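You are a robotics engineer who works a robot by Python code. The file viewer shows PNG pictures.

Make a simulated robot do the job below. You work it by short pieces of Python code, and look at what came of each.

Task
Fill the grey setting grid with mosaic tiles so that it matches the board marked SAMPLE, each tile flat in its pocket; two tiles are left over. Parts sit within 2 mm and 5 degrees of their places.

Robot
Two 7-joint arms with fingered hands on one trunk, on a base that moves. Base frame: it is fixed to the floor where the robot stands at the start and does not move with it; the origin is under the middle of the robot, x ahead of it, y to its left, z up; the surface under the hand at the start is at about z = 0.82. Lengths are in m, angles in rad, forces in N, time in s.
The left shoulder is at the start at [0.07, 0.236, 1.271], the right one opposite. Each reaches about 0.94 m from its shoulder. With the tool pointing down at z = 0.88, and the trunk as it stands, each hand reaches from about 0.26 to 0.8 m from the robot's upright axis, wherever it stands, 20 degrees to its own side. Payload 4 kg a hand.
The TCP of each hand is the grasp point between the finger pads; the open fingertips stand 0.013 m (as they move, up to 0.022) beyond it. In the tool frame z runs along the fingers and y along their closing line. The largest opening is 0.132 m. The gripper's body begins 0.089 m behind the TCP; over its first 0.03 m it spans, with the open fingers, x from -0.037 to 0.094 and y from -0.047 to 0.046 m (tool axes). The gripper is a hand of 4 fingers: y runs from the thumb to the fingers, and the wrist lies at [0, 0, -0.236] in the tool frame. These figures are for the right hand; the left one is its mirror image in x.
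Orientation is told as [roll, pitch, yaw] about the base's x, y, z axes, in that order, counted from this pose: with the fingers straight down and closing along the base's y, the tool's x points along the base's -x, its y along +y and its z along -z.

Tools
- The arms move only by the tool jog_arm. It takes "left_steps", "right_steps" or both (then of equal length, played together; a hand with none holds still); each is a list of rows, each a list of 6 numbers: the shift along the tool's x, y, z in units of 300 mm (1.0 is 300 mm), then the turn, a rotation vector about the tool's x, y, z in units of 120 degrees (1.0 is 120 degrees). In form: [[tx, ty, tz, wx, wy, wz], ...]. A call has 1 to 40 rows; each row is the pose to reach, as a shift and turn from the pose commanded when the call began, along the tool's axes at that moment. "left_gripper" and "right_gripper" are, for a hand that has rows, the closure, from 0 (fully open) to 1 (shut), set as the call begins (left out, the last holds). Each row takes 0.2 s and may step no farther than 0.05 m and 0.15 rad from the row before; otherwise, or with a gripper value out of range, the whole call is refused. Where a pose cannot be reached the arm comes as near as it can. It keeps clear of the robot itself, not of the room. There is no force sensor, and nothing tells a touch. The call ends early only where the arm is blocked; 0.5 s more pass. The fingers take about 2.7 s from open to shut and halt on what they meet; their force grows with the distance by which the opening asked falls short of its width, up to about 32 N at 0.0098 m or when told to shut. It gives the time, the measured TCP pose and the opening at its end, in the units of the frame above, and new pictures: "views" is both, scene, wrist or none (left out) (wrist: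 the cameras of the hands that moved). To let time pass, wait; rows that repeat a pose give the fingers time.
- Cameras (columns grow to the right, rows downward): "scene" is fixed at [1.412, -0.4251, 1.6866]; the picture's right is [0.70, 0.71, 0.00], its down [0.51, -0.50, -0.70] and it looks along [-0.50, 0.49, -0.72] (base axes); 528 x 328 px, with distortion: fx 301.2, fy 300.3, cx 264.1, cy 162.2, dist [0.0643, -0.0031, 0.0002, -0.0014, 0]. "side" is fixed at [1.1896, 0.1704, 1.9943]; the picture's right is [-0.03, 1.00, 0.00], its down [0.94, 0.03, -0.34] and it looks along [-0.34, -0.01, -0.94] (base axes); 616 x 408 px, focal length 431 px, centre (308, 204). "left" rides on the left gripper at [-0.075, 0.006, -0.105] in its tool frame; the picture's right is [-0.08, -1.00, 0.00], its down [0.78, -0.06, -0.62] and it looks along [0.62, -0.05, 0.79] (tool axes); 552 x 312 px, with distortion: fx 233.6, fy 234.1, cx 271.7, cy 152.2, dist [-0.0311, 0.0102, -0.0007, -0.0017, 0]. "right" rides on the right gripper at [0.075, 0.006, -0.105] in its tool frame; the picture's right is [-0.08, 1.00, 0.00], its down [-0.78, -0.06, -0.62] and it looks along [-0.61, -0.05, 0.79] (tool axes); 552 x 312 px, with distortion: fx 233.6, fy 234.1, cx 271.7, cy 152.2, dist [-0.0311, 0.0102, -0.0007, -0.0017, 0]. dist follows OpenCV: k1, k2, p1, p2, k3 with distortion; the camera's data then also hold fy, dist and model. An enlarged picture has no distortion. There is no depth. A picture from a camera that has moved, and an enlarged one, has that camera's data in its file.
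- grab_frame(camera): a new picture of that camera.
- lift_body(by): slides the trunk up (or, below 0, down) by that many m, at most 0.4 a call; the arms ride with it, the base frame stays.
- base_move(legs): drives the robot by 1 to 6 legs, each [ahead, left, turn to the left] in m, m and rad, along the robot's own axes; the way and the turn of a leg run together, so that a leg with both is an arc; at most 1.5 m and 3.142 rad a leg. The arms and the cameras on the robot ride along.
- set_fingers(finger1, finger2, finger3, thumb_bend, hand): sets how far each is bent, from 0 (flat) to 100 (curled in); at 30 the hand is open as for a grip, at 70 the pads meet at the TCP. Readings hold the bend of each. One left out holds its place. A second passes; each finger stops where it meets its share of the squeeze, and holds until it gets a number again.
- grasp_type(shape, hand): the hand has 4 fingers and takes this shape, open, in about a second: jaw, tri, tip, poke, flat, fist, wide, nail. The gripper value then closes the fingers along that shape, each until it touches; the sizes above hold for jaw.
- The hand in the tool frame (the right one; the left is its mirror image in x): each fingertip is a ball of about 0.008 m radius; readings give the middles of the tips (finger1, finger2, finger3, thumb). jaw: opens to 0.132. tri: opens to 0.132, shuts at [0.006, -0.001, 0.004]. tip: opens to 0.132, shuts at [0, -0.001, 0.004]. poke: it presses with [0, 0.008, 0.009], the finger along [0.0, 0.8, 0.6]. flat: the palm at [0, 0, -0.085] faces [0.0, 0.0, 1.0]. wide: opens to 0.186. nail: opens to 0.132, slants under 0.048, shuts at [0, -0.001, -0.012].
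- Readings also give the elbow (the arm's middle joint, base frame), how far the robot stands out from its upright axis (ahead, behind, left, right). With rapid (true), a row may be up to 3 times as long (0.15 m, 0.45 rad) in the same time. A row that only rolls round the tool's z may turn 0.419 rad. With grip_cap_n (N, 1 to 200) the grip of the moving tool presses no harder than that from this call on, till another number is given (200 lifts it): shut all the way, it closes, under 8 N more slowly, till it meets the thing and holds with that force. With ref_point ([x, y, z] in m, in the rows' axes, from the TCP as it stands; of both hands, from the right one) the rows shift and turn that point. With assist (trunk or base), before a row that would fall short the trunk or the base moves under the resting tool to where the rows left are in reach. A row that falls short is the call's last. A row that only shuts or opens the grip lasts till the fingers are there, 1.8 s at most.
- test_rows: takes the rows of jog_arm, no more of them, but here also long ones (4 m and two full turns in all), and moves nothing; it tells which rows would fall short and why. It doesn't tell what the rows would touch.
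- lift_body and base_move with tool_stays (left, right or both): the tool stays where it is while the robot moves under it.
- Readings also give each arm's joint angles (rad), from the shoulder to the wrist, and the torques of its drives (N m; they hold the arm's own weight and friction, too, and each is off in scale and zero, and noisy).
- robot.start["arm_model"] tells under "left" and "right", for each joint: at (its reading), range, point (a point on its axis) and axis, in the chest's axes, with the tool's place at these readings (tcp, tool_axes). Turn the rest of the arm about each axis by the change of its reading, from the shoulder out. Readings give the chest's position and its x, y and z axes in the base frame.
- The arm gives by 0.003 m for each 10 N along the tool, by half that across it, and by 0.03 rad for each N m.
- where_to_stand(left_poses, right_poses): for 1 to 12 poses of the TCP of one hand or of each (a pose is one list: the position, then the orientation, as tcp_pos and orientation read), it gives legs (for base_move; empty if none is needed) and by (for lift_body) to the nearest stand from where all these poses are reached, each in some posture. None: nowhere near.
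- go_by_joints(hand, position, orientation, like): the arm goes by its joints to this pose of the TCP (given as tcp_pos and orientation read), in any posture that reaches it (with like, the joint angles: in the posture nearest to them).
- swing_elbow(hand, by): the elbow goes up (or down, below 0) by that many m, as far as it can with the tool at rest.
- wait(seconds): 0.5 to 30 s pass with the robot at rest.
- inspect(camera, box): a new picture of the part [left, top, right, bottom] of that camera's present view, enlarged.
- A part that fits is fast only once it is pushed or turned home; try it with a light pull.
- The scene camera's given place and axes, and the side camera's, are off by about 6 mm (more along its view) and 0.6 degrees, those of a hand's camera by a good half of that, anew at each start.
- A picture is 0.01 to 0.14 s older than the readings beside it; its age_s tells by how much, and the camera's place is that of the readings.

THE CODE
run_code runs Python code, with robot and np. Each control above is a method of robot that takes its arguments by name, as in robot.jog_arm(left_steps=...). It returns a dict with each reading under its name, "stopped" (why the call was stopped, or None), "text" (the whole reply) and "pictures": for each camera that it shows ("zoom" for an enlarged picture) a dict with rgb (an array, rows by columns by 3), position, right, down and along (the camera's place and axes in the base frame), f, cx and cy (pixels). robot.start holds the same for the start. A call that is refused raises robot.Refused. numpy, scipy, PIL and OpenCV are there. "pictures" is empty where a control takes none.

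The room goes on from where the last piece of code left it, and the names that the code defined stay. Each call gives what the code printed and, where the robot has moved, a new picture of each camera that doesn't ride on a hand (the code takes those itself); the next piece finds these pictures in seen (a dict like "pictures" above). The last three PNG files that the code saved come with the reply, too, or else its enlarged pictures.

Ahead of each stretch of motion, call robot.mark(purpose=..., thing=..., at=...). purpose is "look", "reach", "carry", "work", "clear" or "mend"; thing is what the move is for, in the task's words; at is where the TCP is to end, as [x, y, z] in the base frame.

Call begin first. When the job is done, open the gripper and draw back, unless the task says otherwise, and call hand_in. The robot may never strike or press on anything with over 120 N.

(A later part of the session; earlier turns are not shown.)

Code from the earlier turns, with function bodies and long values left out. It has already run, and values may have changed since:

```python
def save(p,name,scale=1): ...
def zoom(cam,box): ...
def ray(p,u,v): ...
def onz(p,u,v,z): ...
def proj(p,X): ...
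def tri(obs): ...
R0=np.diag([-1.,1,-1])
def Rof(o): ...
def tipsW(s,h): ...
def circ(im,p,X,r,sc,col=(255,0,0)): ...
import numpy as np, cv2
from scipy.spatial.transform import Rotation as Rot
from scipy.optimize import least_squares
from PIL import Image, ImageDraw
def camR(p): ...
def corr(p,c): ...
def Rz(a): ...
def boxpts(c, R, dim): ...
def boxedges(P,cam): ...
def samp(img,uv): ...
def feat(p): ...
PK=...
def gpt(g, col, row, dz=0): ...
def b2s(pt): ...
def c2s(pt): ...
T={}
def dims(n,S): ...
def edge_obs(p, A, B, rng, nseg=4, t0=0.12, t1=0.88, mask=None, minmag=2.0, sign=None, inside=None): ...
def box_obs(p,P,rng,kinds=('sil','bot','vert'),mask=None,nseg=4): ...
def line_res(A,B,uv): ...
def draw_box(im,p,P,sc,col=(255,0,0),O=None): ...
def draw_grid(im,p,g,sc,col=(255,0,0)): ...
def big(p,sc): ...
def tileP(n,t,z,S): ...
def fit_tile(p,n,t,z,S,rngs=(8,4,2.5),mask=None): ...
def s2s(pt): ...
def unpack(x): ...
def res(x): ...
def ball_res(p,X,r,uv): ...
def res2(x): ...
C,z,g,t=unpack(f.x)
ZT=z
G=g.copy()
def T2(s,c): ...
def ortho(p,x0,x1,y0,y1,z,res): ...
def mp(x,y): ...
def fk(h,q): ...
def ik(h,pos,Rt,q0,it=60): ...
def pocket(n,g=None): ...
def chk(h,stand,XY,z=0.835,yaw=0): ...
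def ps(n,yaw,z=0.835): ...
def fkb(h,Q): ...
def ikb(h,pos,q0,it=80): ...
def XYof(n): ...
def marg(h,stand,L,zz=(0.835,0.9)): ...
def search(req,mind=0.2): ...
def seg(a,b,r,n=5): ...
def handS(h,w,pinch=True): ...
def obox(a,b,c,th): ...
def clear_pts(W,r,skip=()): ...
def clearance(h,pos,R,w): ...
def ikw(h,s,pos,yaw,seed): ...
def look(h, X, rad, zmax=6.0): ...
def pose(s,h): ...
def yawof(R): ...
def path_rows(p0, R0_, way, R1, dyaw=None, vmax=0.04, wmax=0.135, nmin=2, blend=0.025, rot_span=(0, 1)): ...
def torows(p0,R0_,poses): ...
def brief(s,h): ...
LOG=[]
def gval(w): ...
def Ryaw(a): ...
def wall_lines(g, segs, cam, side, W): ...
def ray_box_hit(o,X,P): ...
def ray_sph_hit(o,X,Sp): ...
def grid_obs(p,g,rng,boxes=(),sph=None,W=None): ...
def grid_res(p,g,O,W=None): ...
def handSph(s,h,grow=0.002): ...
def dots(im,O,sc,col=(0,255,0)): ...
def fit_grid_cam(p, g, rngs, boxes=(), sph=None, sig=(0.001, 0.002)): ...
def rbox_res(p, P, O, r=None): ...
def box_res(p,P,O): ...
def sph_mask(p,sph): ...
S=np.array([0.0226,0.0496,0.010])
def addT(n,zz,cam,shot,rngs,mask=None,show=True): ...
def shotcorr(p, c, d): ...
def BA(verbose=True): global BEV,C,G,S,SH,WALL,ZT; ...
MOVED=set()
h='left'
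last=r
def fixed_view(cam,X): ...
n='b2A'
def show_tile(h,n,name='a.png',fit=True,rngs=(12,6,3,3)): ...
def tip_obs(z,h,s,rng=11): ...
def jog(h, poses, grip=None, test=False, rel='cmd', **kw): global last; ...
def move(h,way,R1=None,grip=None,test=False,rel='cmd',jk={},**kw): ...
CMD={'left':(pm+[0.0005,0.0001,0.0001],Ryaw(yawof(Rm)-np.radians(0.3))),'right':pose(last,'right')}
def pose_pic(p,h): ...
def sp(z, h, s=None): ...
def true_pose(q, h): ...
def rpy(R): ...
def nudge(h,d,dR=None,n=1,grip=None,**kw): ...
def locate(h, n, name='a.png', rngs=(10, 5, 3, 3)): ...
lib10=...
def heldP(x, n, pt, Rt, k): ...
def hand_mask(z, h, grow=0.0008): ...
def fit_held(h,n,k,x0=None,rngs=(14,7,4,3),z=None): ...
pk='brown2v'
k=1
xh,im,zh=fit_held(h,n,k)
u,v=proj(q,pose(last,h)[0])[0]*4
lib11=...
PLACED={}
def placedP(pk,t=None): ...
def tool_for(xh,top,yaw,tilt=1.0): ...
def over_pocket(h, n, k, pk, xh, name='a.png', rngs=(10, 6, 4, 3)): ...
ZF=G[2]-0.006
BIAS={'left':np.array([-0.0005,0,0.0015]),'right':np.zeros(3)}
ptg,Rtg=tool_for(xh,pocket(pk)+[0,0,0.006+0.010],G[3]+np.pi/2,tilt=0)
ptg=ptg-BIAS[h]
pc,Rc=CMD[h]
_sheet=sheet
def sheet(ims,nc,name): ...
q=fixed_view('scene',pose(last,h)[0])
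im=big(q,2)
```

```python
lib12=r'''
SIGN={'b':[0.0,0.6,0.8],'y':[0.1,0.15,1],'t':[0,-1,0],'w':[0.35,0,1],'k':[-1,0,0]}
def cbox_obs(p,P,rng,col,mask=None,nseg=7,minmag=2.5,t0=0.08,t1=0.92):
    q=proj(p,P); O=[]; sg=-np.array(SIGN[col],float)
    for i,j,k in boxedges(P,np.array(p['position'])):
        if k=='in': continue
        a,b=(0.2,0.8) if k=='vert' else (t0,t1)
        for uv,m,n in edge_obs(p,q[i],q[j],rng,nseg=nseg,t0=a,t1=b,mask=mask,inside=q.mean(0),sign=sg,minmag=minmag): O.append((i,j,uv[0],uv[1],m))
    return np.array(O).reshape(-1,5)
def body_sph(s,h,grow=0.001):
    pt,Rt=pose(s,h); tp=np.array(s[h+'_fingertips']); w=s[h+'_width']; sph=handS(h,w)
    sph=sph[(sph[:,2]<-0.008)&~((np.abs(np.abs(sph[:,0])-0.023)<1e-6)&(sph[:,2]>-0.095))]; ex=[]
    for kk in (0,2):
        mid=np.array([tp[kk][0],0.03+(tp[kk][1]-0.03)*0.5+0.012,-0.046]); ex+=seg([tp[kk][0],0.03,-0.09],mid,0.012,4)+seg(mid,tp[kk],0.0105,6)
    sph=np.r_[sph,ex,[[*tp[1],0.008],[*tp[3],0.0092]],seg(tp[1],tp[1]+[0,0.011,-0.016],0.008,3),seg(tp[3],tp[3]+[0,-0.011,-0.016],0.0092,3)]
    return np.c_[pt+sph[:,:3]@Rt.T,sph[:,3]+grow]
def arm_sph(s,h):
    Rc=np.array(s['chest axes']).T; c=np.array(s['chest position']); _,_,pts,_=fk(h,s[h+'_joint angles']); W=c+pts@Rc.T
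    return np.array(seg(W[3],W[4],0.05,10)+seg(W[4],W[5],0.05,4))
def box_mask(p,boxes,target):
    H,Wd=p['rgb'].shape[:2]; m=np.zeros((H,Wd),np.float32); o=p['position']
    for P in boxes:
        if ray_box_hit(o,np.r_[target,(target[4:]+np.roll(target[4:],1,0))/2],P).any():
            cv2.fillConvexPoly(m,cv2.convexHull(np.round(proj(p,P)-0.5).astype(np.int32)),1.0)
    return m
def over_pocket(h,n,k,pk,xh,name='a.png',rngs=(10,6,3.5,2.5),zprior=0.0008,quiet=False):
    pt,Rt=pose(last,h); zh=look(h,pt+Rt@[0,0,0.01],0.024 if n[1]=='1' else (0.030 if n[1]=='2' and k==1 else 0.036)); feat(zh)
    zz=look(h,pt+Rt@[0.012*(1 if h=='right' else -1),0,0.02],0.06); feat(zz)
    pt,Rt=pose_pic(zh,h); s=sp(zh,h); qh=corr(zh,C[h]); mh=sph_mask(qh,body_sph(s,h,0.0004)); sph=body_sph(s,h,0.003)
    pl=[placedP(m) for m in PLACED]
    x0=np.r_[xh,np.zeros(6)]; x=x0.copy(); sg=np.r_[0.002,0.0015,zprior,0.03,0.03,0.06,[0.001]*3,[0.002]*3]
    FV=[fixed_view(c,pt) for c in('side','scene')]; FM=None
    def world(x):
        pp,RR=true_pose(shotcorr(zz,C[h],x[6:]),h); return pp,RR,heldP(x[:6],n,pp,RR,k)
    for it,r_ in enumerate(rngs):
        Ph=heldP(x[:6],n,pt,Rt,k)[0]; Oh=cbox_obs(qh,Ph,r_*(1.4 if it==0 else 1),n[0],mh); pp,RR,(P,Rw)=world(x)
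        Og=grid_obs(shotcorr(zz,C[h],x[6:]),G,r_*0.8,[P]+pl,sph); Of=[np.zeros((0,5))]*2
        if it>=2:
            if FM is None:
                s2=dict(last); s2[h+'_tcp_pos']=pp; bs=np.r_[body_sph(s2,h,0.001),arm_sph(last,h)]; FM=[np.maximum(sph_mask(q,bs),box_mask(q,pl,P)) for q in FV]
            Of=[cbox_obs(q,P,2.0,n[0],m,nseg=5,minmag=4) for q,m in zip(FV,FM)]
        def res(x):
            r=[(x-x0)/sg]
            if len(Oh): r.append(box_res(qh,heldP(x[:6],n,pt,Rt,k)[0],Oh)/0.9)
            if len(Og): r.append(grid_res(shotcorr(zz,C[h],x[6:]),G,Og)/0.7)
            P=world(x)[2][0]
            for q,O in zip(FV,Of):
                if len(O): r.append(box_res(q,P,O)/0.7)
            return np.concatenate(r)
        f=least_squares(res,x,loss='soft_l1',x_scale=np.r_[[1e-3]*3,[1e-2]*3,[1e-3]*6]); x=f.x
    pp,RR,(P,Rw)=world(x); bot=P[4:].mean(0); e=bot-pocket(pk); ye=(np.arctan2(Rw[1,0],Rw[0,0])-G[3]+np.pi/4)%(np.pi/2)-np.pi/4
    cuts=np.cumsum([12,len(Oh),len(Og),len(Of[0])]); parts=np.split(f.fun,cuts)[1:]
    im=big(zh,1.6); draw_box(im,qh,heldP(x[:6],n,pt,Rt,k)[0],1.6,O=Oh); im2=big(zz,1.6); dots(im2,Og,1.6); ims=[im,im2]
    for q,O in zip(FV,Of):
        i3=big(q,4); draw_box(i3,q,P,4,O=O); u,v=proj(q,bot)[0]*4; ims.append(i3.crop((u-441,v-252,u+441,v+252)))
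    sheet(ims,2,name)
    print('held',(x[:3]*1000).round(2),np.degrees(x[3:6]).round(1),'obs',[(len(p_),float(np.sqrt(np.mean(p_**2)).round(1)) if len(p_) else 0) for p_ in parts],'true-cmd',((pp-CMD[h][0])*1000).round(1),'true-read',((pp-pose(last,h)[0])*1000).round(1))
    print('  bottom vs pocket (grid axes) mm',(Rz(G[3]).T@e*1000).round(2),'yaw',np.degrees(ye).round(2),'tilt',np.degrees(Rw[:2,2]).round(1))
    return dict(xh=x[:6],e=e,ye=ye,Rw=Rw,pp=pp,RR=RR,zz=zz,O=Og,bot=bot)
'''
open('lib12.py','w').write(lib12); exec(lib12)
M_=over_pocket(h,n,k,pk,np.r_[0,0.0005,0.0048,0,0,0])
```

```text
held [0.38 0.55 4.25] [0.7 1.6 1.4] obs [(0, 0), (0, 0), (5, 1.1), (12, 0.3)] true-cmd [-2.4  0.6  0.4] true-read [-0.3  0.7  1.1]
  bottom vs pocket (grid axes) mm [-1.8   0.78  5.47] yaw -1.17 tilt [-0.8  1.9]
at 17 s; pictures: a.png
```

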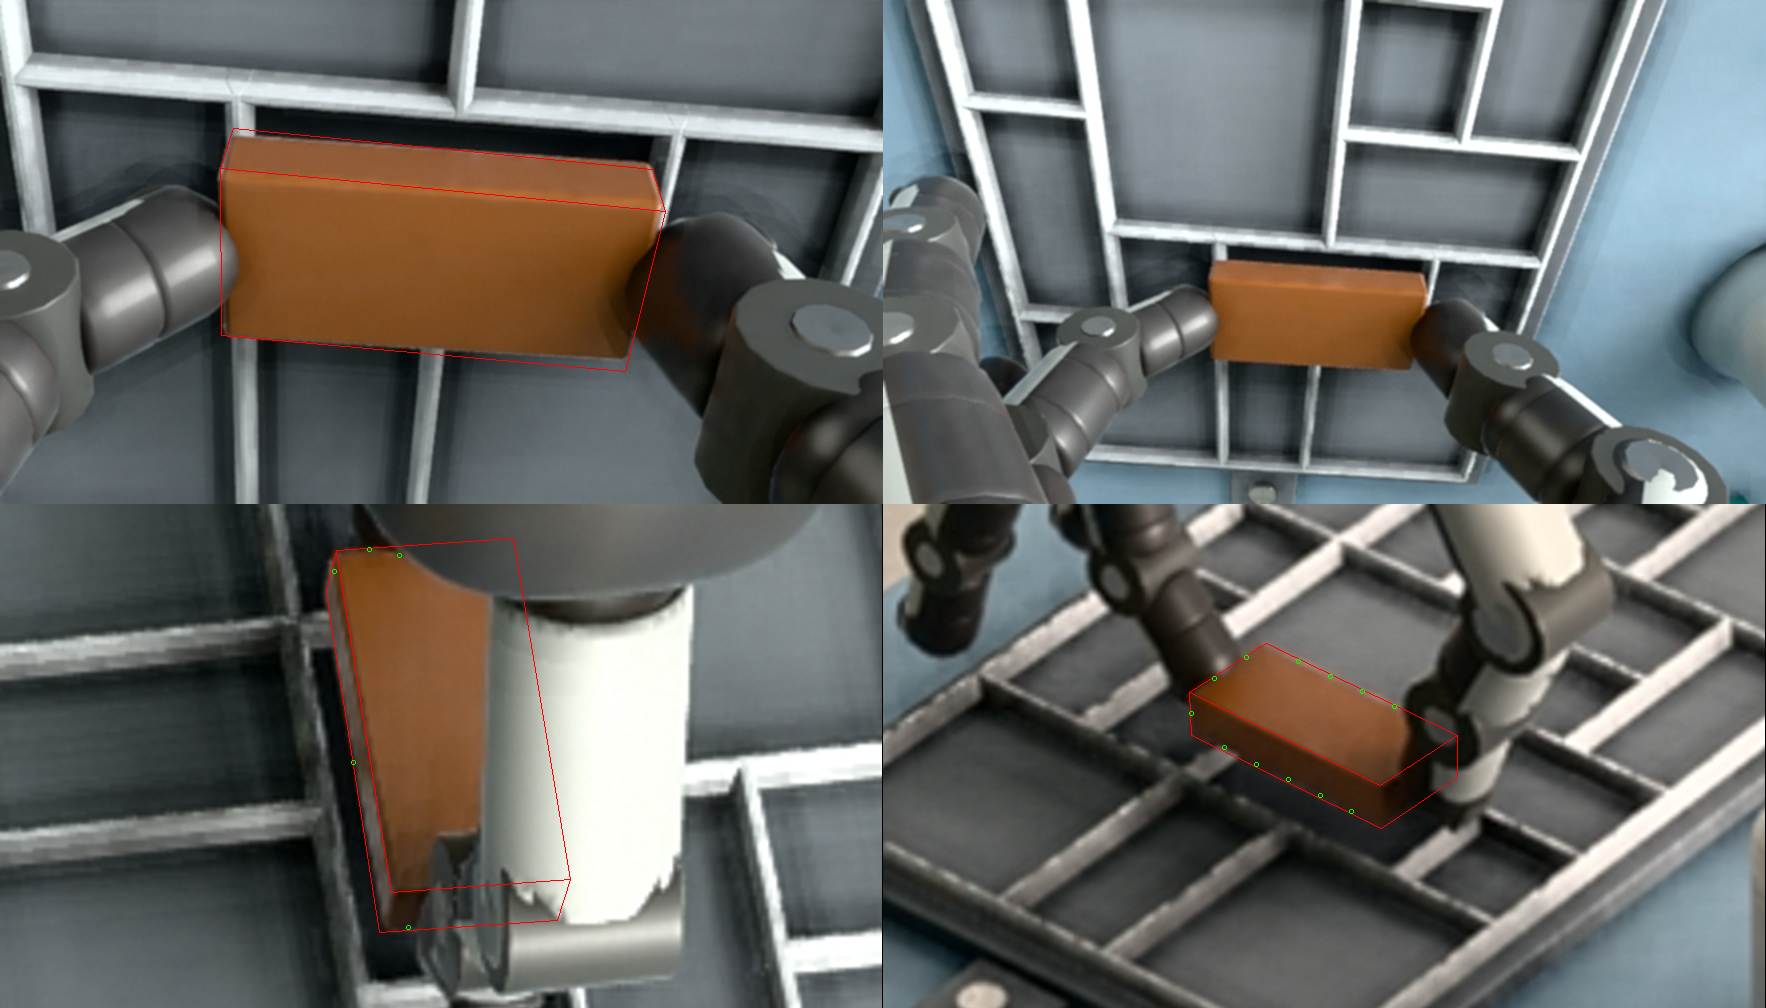

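```python
lib12=lib12.replace("def body_sph(s,h,grow=0.001):","def body_sph(s,h,grow=0.001,own=True):").replace("    return np.c_[pt+sph[:,:3]@Rt.T,sph[:,3]+grow]","    if own: sph=sph[sph[:,2]>-0.095]\n    else: sph=np.r_[sph,[[0,-0.015,-0.105,0.045],[0,0.01,-0.105,0.045]]]\n    return np.c_[pt+sph[:,:3]@Rt.T,sph[:,3]+grow]").replace("body_sph(s2,h,0.001)","body_sph(s2,h,0.001,False)")
open('lib12.py','w').write(lib12); exec(lib12)
M_=over_pocket(h,n,k,pk,np.r_[0,0.0005,0.0048,0,0,0])
```

```text
held [0.27 0.26 4.42] [-0.5  0.6  0.1] obs [(18, 0.3), (43, 0.5), (6, 1.1), (12, 0.5)] true-cmd [-2.5  0.3  0.6] true-read [-0.5  0.4  1.3]
  bottom vs pocket (grid axes) mm [-1.96  0.8   5.46] yaw 0.12 tilt [0.5 0.9]
at 17 s; pictures: a.png
```

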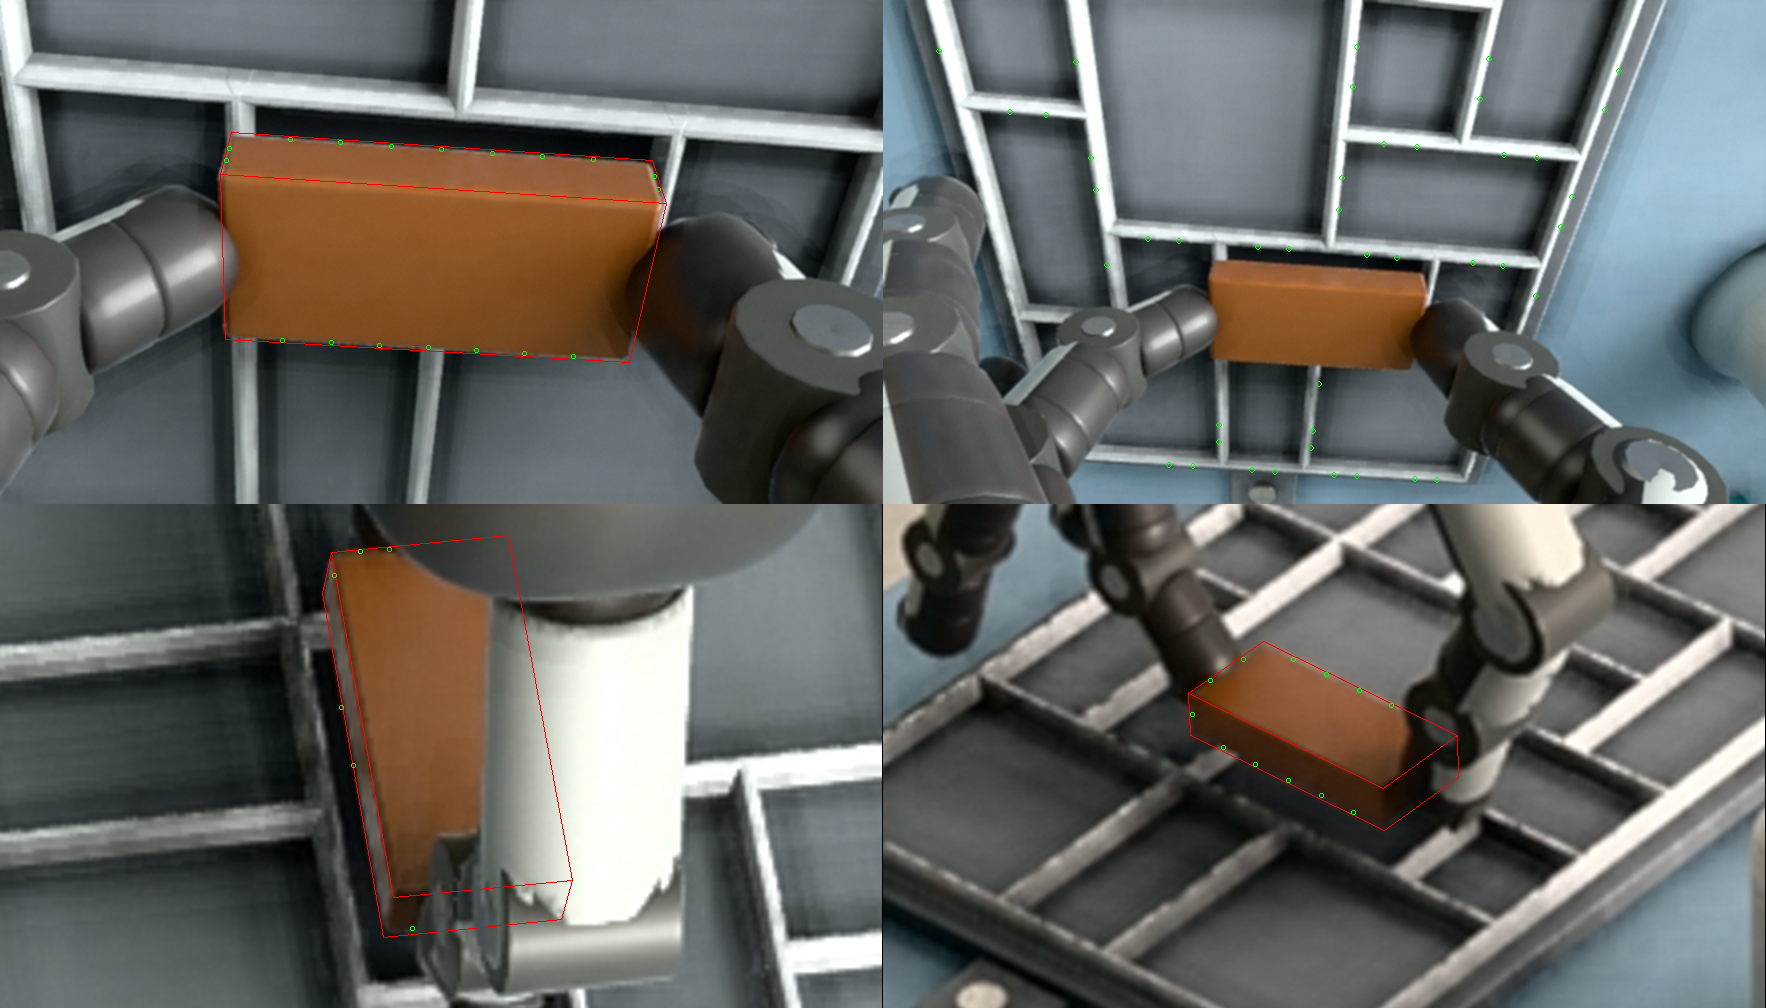

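```python
def lower(h,M_,dz_end,tilt=False):
    e=M_['e']; pc,Rc=CMD[h]; dR=Rz(-M_['ye']); 
    if tilt: dR=dR@Rot.from_rotvec(np.cross(M_['Rw'][:,2],[0,0,1.])).as_matrix()
    lever=M_['bot']-M_['pp']; d=-e*[1,1,0]-(dR@lever-lever); dz=dz_end-e[2]
    return jog(h,[(pc+d+[0,0,dz*f_],dR@Rc) for f_ in(0.25,0.7,1.0)])
r=lower(h,M_,-0.0012); print(last['left_joint torques'])
M_=over_pocket(h,n,k,pk,M_['xh'])
```

```text
3 rows l t=18.1 stop=None tcp=[0.5125 0.3131 0.8444] rpy=[ 0.06  0.34 98.72] w=0.0456 tips=[-0.0002  0.0308  0.0038] [-0.0006 -0.03    0.0045] q=[ 1.53  0.9  -1.88  1.71 -1.23 -0.07 -0.62] chest=1.274 | vs cmd [ 0.6  0.6 -0.1] [-0.35  0.   -0.12] vs aim [ 0.6  0.6 -0.1]
[17.89, 0.44, 7.16, 0.14, 0.05, 0.03, -0.08]
held [0.11 0.33 4.39] [-0.6  1.3  0.1] obs [(18, 0.5), (38, 0.5), (2, 1.0), (12, 0.4)] true-cmd [-1.   0.   0.8] true-read [-1.6 -0.6  0.9]
  bottom vs pocket (grid axes) mm [ 1.43 -0.43 -0.99] yaw -0.21 tilt [0.4 1.6]
at 18 s; pictures: scene, side, a.png
```

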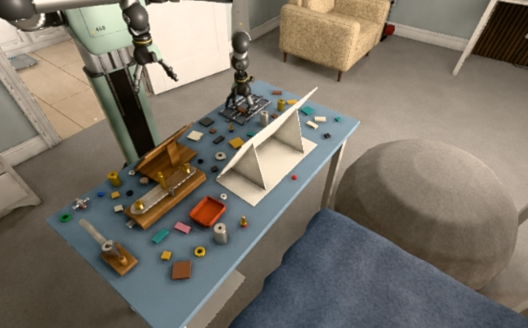

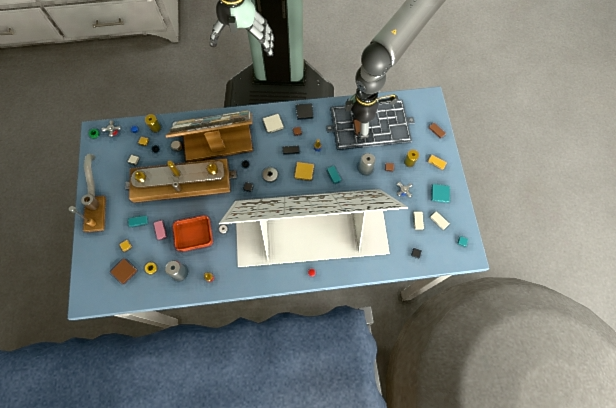

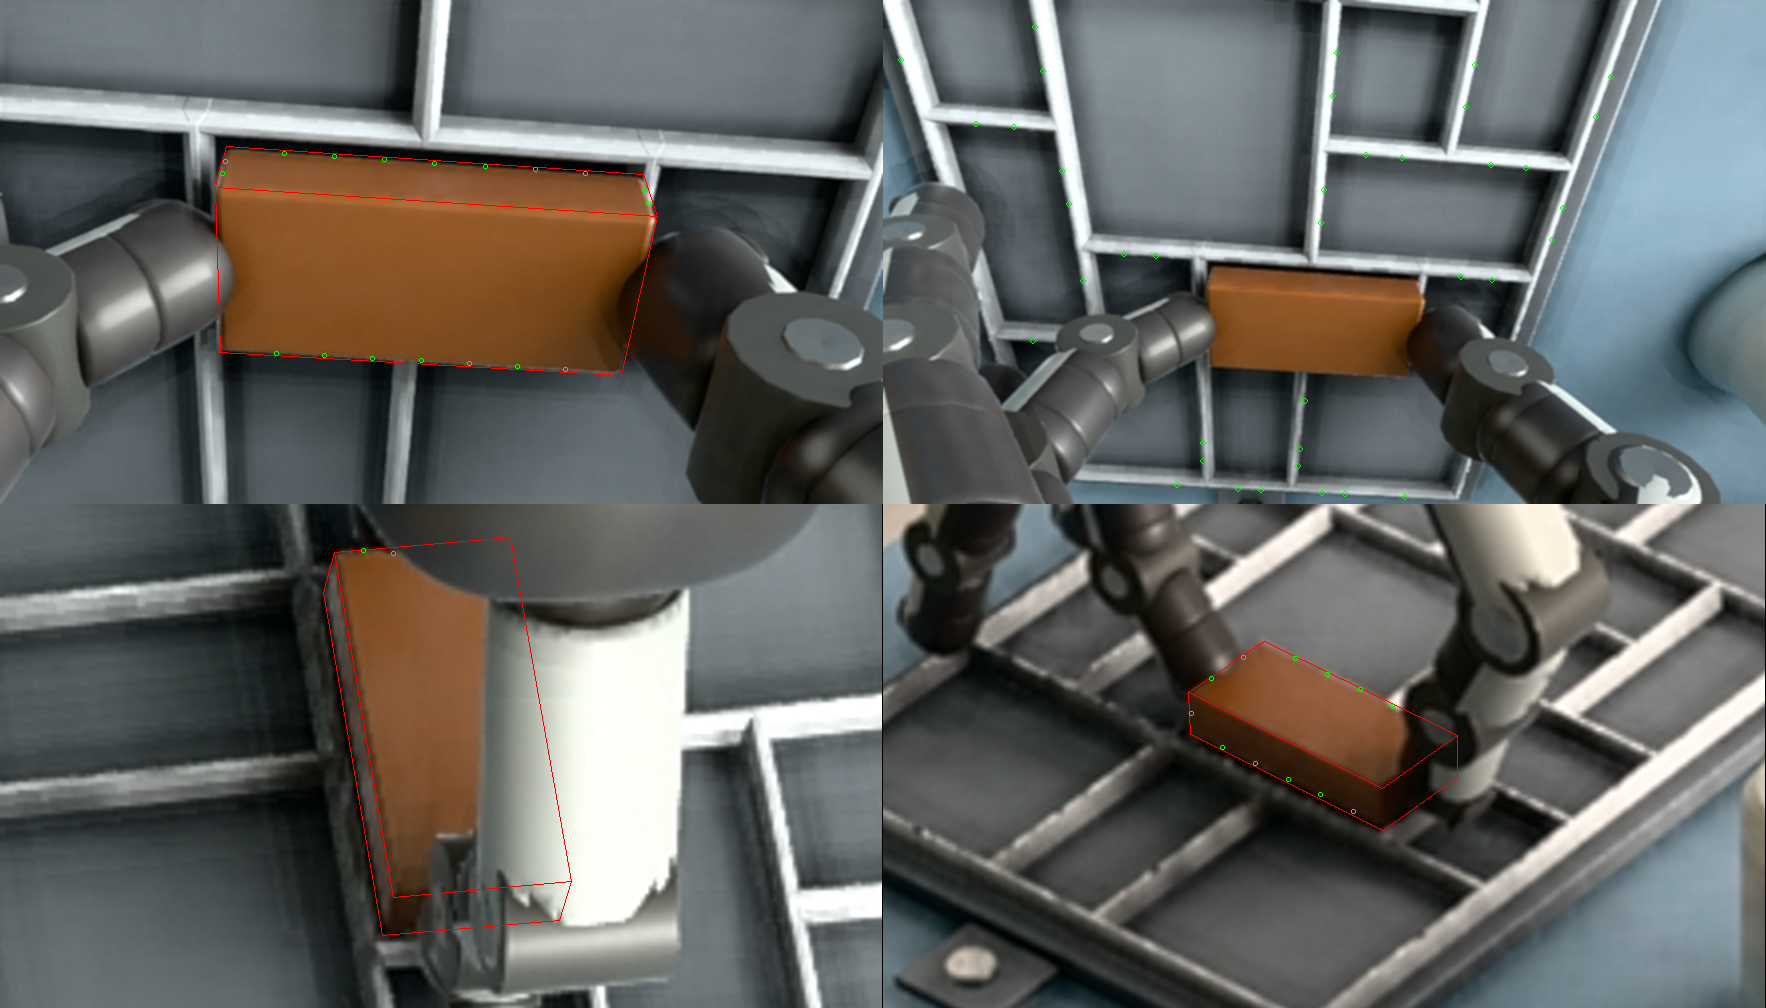

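```python
robot.mark(purpose='clear',thing='brown long mosaic tile',at=[float(x) for x in pose(last,h)[0]+[0,0,0.04]])
r=nudge(h,[0,0,0],n=1,grip=gval(0.059)); print(last['left_fingertips'],last['left_bend'])
def seat(pk,col,h=None,name='b.png',x0=None,zfree=0.003):
    # free fit of a tile in its pocket from the fixed cameras (and a hand camera)
    X=pocket(pk); c,r_,w,hh=PK[pk]; d=np.array([S[hh-1],S[w-1],S[2]])
    def PP(x): return boxpts(np.r_[X[:2],ZF]+Rz(G[3])@x[:3],Rz(G[3])@Rot.from_rotvec(x[3:]).as_matrix(),d)
    x=np.zeros(6) if x0 is None else np.array(x0); pl=[placedP(m) for m in PLACED if m!=pk]
    bs=np.r_[body_sph(last,'left',0.001,False),arm_sph(last,'left'),body_sph(last,'right',0.001,False),arm_sph(last,'right')]
    V=[fixed_view(c_,X) for c_ in('side','scene')]; Ms=[np.maximum(sph_mask(q,bs),box_mask(q,pl,PP(x))) for q in V]; sc=[1,1]
    if h:
        zz=look(h,X,0.04); feat(zz); q,O,e,_=fit_grid_cam(corr(zz,C[h]),G,(10,6,3),pl+[PP(x)],body_sph(sp(zz,h),h,0.003))
        V.append(q); Ms.append(np.maximum(sph_mask(q,body_sph(sp(zz,h),h,0.001)),box_mask(q,pl,PP(x)))); sc.append(3)
    for rg in(4,2.5,2):
        Os=[]
        for q,m,s_ in zip(V,Ms,sc):
            O=cbox_obs(q,PP(x),rg*s_,col,m,nseg=5,minmag=4); Os.append(O[(O[:,0]<4)&(O[:,1]<4)])
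        f=least_squares(lambda y:np.concatenate([y/[.002,.002,zfree,.05,.05,.05]]+[box_res(q,PP(y),O)/0.7 for q,O in zip(V,Os) if len(O)]),x,loss='soft_l1',x_scale=[1e-3]*3+[1e-2]*3); x=f.x
    ims=[]
    for q,O,s_ in zip(V,Os,sc):
        z_=4 if s_==1 else 1.6; i3=big(q,z_); dots(i3,O,z_); u,v=proj(q,X)[0]*z_; ims.append(i3.crop((u-300,v-220,u+300,v+220)))
    sheet(ims,3,name); print('seat',pk,'mm',(x[:3]*1000).round(2),'deg',np.degrees(x[3:]).round(1),[len(O) for O in Os]); return x
xs_=seat(pk,'b',h)
```

```text
1 rows l t=19.6 stop=None tcp=[0.5125 0.3131 0.8448] rpy=[ 0.06  0.34 98.72] w=0.0586 tips=[0.0004 0.0364 0.0054] [ 0.0009 -0.0377  0.0038] q=[ 1.53  0.9  -1.88  1.71 -1.23 -0.07 -0.62] chest=1.274 | vs cmd [0.6 0.6 0.3] [-0.35  0.   -0.12] vs aim [0.6 0.6 0.3]
[[-0.0224, 0.1005, -0.0104], [0.0004, 0.0364, 0.0054], [0.0231, 0.1007, -0.0115], [0.0009, -0.0377, 0.0038]] [2.0, 52.0, 2.0, 53.0]
seat brown2v mm [-0.28 -0.34  0.15] deg [1.6 0.5 0.1] [3, 7, 11]
at 20 s; pictures: scene, side, b.png
```

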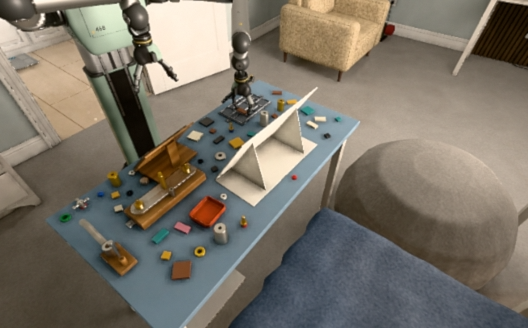

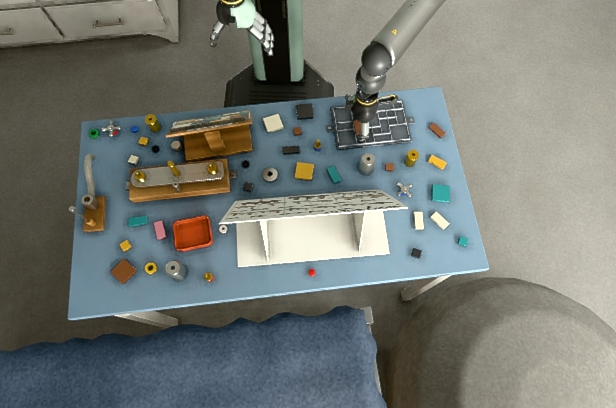

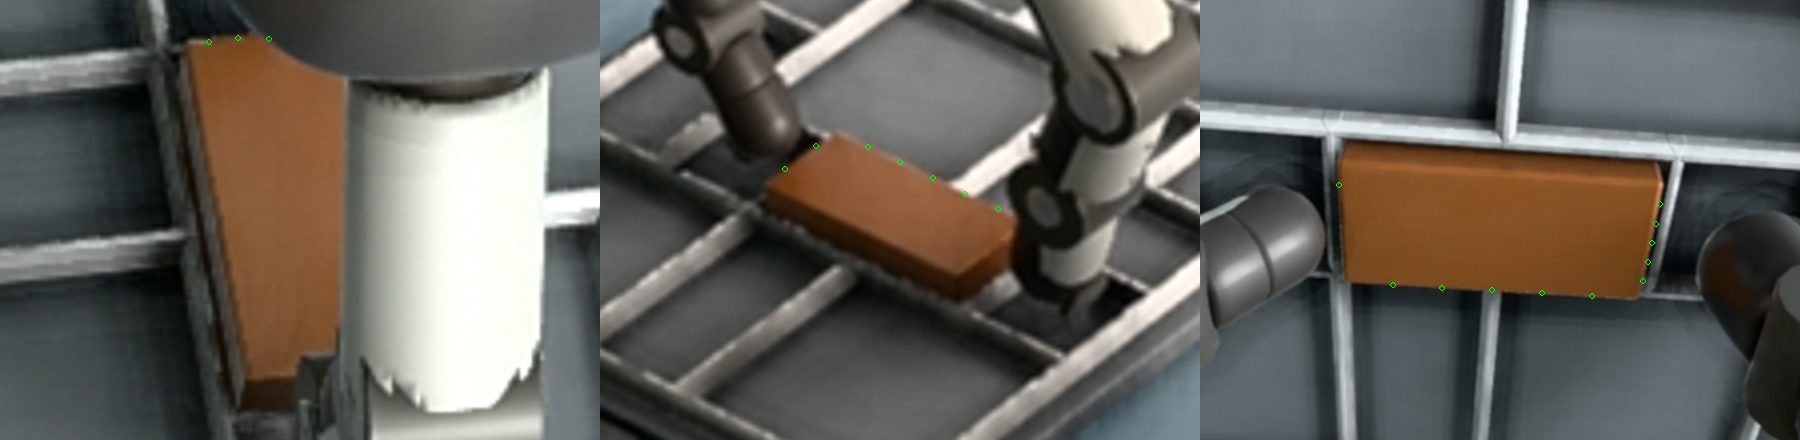

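```python
PLACED[pk]='b2A'; MOVED.add('b2A')
lib13=r'''
def path_clear(h,poses,w):
    return min((clearance(h,p,R,w) for p,R in poses),key=lambda c:c[0])
def fl(v): return [float(x) for x in v]
WORD={'b':'brown','y':'yellow','t':'teal','w':'white','k':'black'}; SZ={'1':'small','2':'long','4':'large'}
def thing(n): return '%s %s mosaic tile'%(SZ[n[1]],WORD[n[0]])
def near_yaw(base,want): return base+np.pi/2*np.round((np.radians(want)-base)/(np.pi/2))
def grasp_pose(n,want):
    yaw=near_yaw(T[n][2],want); k=int(round((yaw-T[n][2])/(np.pi/2)))%2; R=Ryaw(yaw)
    return np.r_[T[n][:2],ZT+0.0145]+R@[0,0.0003,0],R,k,dims(n,S)[1-k],yaw
def recheck(n):
    q=fixed_view('side',[*T[n][:2],0.825]); bs=np.r_[body_sph(last,'left',0.004,False),arm_sph(last,'left'),body_sph(last,'right',0.004,False),arm_sph(last,'right')]
    t,O,e=fit_tile(q,n,T[n],ZT,S,rngs=(4,2.5),mask=sph_mask(q,bs)); print('recheck',n,len(O),round(e,1),((t-T[n])*[1000,1000,57]).round(1))
YAW={}
def travel(h,goal,R1,yaw1,via,zc,w,grip=None,dry=False,minclear=0.004,**kw):
    pc,Rc=CMD[h]; goal=np.array(goal)-BIAS[h]
    way=[np.r_[pc[:2],zc]]+[np.r_[v[:2],v[2] if len(v)>2 else zc] for v in via]+[np.r_[goal[:2],kw.pop('zc2',zc)],goal]
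    y0=yawof(Rc); y0=y0+2*np.pi*np.round((YAW[h]-y0)/(2*np.pi)); L=np.linalg.norm(np.diff(np.r_[[pc],way],axis=0),axis=1)
    span=kw.pop('rot_span',(min(0.02,L[0])/L.sum(),1-min(0.012,L[-1])/L.sum()))
    poses=path_rows(pc,Rc,way,R1,dyaw=yaw1-y0,rot_span=span,**kw)
    dense=path_rows(pc,Rc,way,R1,dyaw=yaw1-y0,rot_span=span,**dict(kw,vmax=0.008,wmax=0.04))
    cl=path_clear(h,dense,w); tr=jog(h,poses,test=True)
    print('plan',len(poses),'rows; clearance %.3f %s;'%cl,tr['text'].replace('\n',' ')[:400])
    if dry: return poses
    if cl[0]<minclear: raise Exception('too close')
    r=jog(h,poses,grip); YAW[h]=yaw1; return r
def approach(h,n,want,zc,via=(),gap=0.011,**kw):
    pg,R,k,w,yaw=grasp_pose(n,want)
    if not kw.get('dry'): robot.mark(purpose='reach',thing=thing(n),at=fl(pg))
    r=travel(h,pg+[0,0,0.021],R,yaw,via,zc,max(w+gap,0.0),grip=gval(w+gap),**kw)
    if kw.get('dry'): return r
    CUR.update(h=h,n=n,k=k,w=w,pg=pg,R=R); return sight(h,n)
def sight(h,n,name='a.png',rngs=(12,6,3,3)):
    z=look(h,[*T[n][:2],ZT+0.01],{'1':0.026,'2':0.034,'4':0.04}[n[1]]); feat(z); q0=corr(z,C[h]); m=sph_mask(q0,body_sph(sp(z,h),h,0.001)); d=np.zeros(6); P=tileP(n,T[n],ZT,S)
    pr,_=pose(last,h); mu=np.r_[(pr-pose_pic(z,h)[0])/2,0,0,0]; d=mu.copy(); sg=np.r_[0.002,0.002,0.0006,0.002,0.002,0.02]
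    for r_ in rngs:
        O=cbox_obs(shotcorr(z,C[h],d),P,r_,n[0],mask=m)
        f=least_squares(lambda x:np.r_[box_res(shotcorr(z,C[h],x),P,O)/1.2,(x-mu)/sg],d,loss='soft_l1',x_scale=1e-3); d=f.x
    q=shotcorr(z,C[h],d); pp,RR=true_pose(q,h); im=big(z,1.6); draw_box(im,q,P,1.6,O=O); im.save(name); CUR.update(pp=pp,RR=RR,z=z,O=O)
    print('sight',n,len(O),'rms',(np.sqrt(np.mean(f.fun[:-6]**2))*1.2).round(2),'true-read',((pp-pr)*1000).round(1),'true-cmd',((pp-CMD[h][0])*1000).round(1),'to go',((CUR['pg']-pp)*1000).round(1),'yaw',np.degrees(yawof(CUR['R'])-yawof(RR)).round(1))
CUR={}
def descend(extra=0.0008,gain=0.8):
    h=CUR['h']; d=CUR['pg']-CUR['pp']; d[:2]*=gain; d[2]-=extra; pc,Rc=CMD[h]; a=(yawof(CUR['R'])-yawof(CUR['RR'])+np.pi)%(2*np.pi)-np.pi
    t0=np.array(last[h+'_joint torques']); r=jog(h,[(pc+d*[1,1,f_],Rz(a)@Rc) for f_ in(0.25,0.65,0.92,1.0)])
    print('  height over table',round((pose(last,h)[0][2]-ZT)*1000,1),'dtorque',(np.array(last[h+'_joint torques'])-t0).round(2)); return r
def close(cap=7,n=3):
    h=CUR['h']; r=nudge(h,[0,0,0],n=n,grip=1.0,grip_cap_n=cap); MOVED.add(CUR['n']); return r
'''
open('lib13.py','w').write(lib13); exec(lib13)
YAW.update(left=np.radians(98.8),right=0.0); BIAS['left']=np.array([-0.001,0,0.001])
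recheck('b2B')
approach('left','b2B',43,0.875,via=[(0.48,0.44)],dry=True);
```

```text
recheck b2B 18 0.3 [-0. -0. -0.]
plan 11 rows; clearance 0.050 steel; every row is in reach left fingertips at the last pose, as now bent (base frame): [[0.453, 0.643, 0.866], [0.48, 0.581, 0.85], [0.419, 0.612, 0.866], [0.531, 0.526, 0.851]]
at 20 s; pictures: scene, side, 226_zoom.png
```

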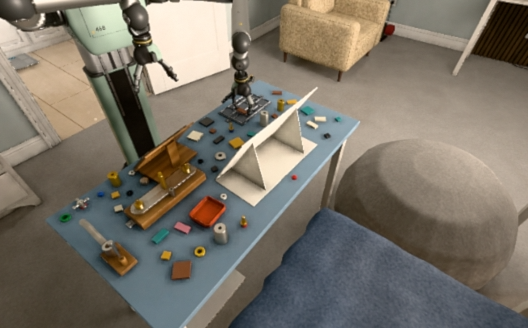

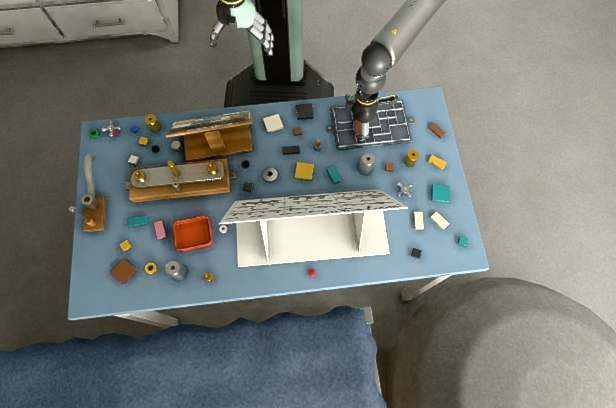

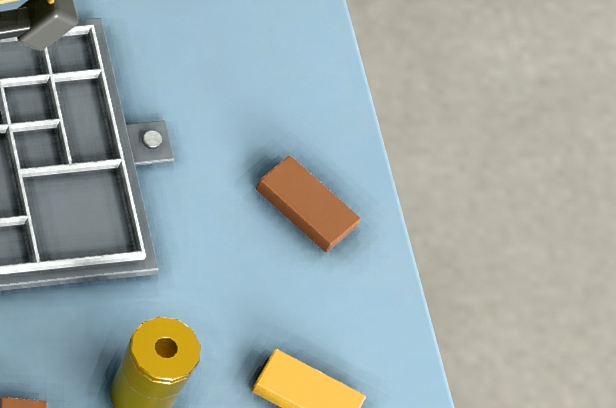

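```python
approach('left','b2B',43,0.875,via=[(0.48,0.44)])
xs_=seat('brown2v','b')
```

```text
plan 11 rows; clearance 0.050 steel; every row is in reach left fingertips at the last pose, as now bent (base frame): [[0.453, 0.643, 0.866], [0.48, 0.581, 0.85], [0.419, 0.612, 0.866], [0.531, 0.526, 0.851]]
11 rows l t=22.2 stop=None tcp=[0.5052 0.5543 0.8545] rpy=[-0.17  0.06 43.09] w=0.0323 tips=[0.0009 0.0237 0.0052] [-0.0003 -0.0263  0.0038] q=[ 1.64  1.16 -2.03  1.31 -1.19  0.13 -2.22] chest=1.273 | vs cmd [-0.4  0.3  0.1] [-0.16 -0.08 -0.16] vs aim [-0.4  0.3  0.1]
sight b2B 30 rms 0.26 true-read [-0.5 -0.2  0.4] true-cmd [-0.9  0.1  0.4] to go [ -0.1  -0.1 -20.4] yaw 0.3
seat brown2v mm [-0.85  0.42 -0.59] deg [0.1 0.7 0.6] [10, 7]
at 22 s; pictures: scene, side, a.png, b.png
```

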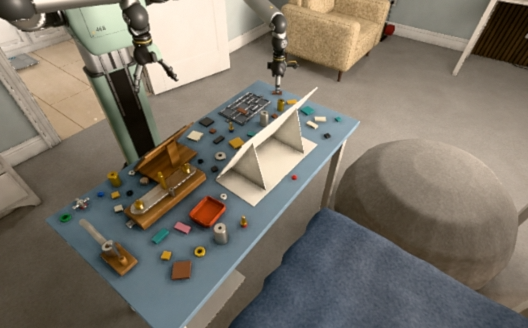

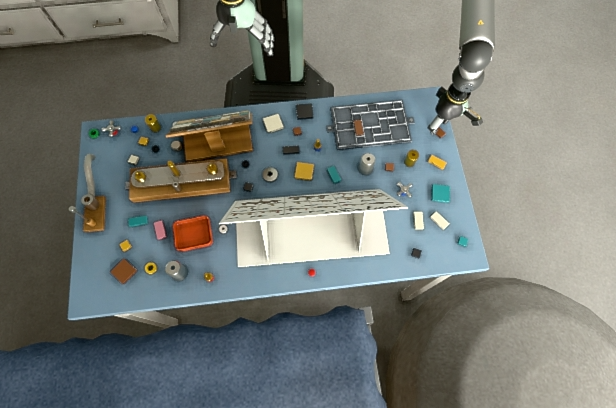

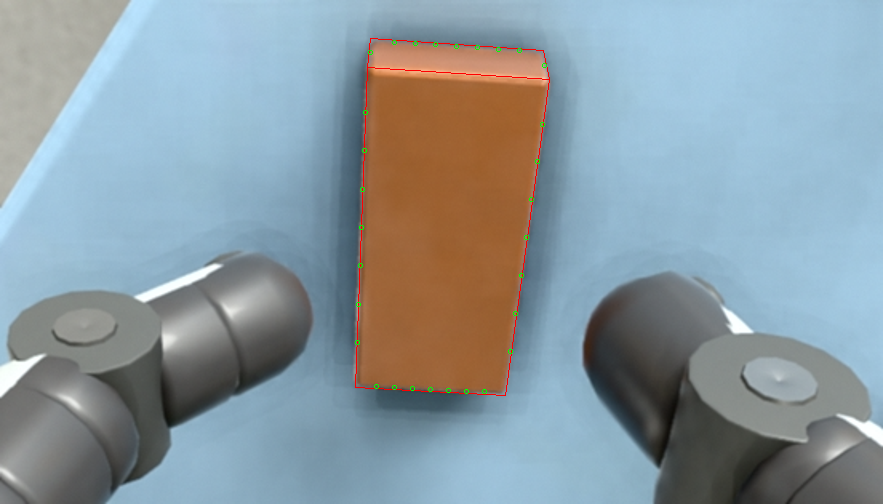

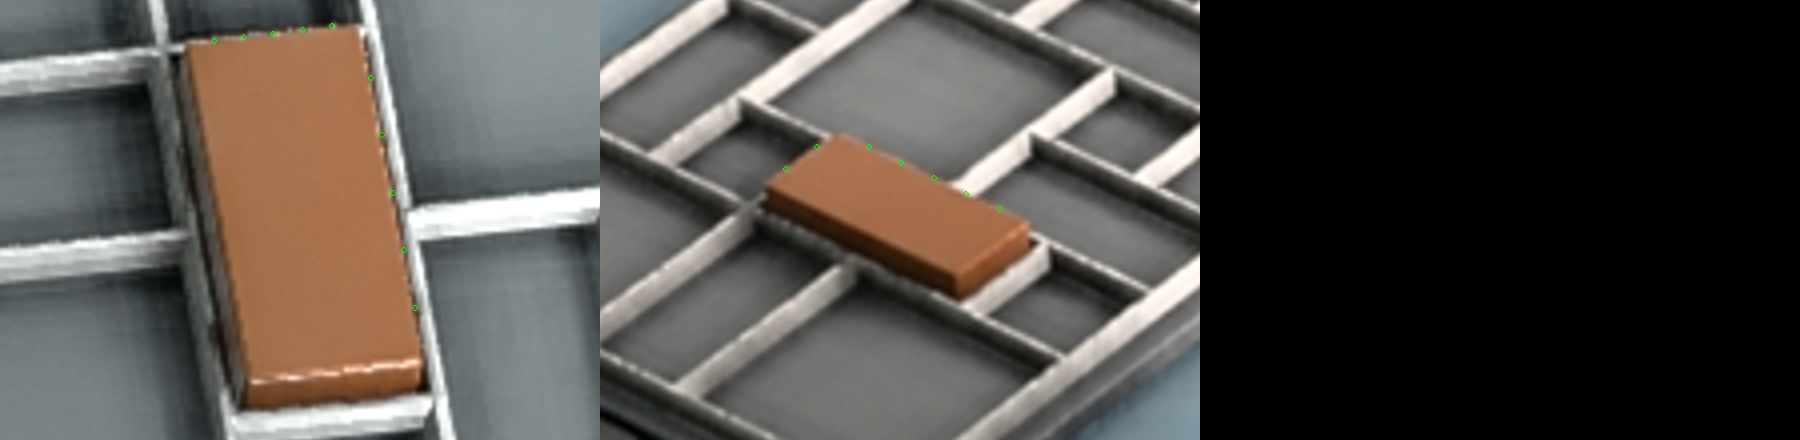

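```python
descend(); close()
h='left'; n='b2B'; k=CUR['k']; pk='brown2h'
robot.mark(purpose='carry',thing=thing(n),at=fl(pocket(pk)+[0,0,0.012]))
pc,Rc=CMD[h]; r=jog(h,[(pc+[0,0,dz],Rc) for dz in(0.006,0.014,0.024)])
xh,im,zh=fit_held(h,n,k); im.save('a.png')
```

```text
4 rows l t=23.3 stop=None tcp=[0.5042 0.5524 0.8343] rpy=[-0.23  0.06 43.49] w=0.0323 tips=[0.0009 0.0237 0.0052] [-0.0003 -0.0263  0.0038] q=[ 1.59  1.15 -2.04  1.29 -1.14  0.13 -2.21] chest=1.273 | vs cmd [-1.4 -1.5  1.1] [-0.21 -0.12 -0.06] vs aim [-1.4 -1.5  1.1]
  height over table 14.4 dtorque [-0.8   0.77 -0.49 -0.05 -0.15  0.09 -0.01]
3 rows l t=24.6 stop=None tcp=[0.5054 0.554  0.8347] rpy=[-0.23  0.06 43.49] w=0.0188 tips=[0.0002 0.0163 0.006 ] [-0.0007 -0.0182  0.0042] q=[ 1.59  1.14 -2.04  1.29 -1.14  0.13 -2.21] chest=1.273 | vs cmd [-0.2  0.1  1.5] [-0.21 -0.12 -0.06] vs aim [-0.2  0.1  1.5]
3 rows l t=25.6 stop=None tcp=[0.5053 0.5541 0.8595] rpy=[-0.23 -0.06 43.49] w=0.0188 tips=[0.0002 0.0163 0.006 ] [-0.0007 -0.0182  0.0042] q=[ 1.64  1.17 -2.02  1.31 -1.2   0.12 -2.22] chest=1.273 | vs cmd [-0.3  0.2  2.3] [-0.13 -0.2  -0.06] vs aim [-0.3  0.2  2.3]
held mm [-0.24 -0.32  5.07] deg [-1.36  0.24  0.22] sd [0.2  0.1  0.43] [0.9 0.5 0.3] n 24 rms 0.24
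at 26 s; pictures: scene, side, a.png
```

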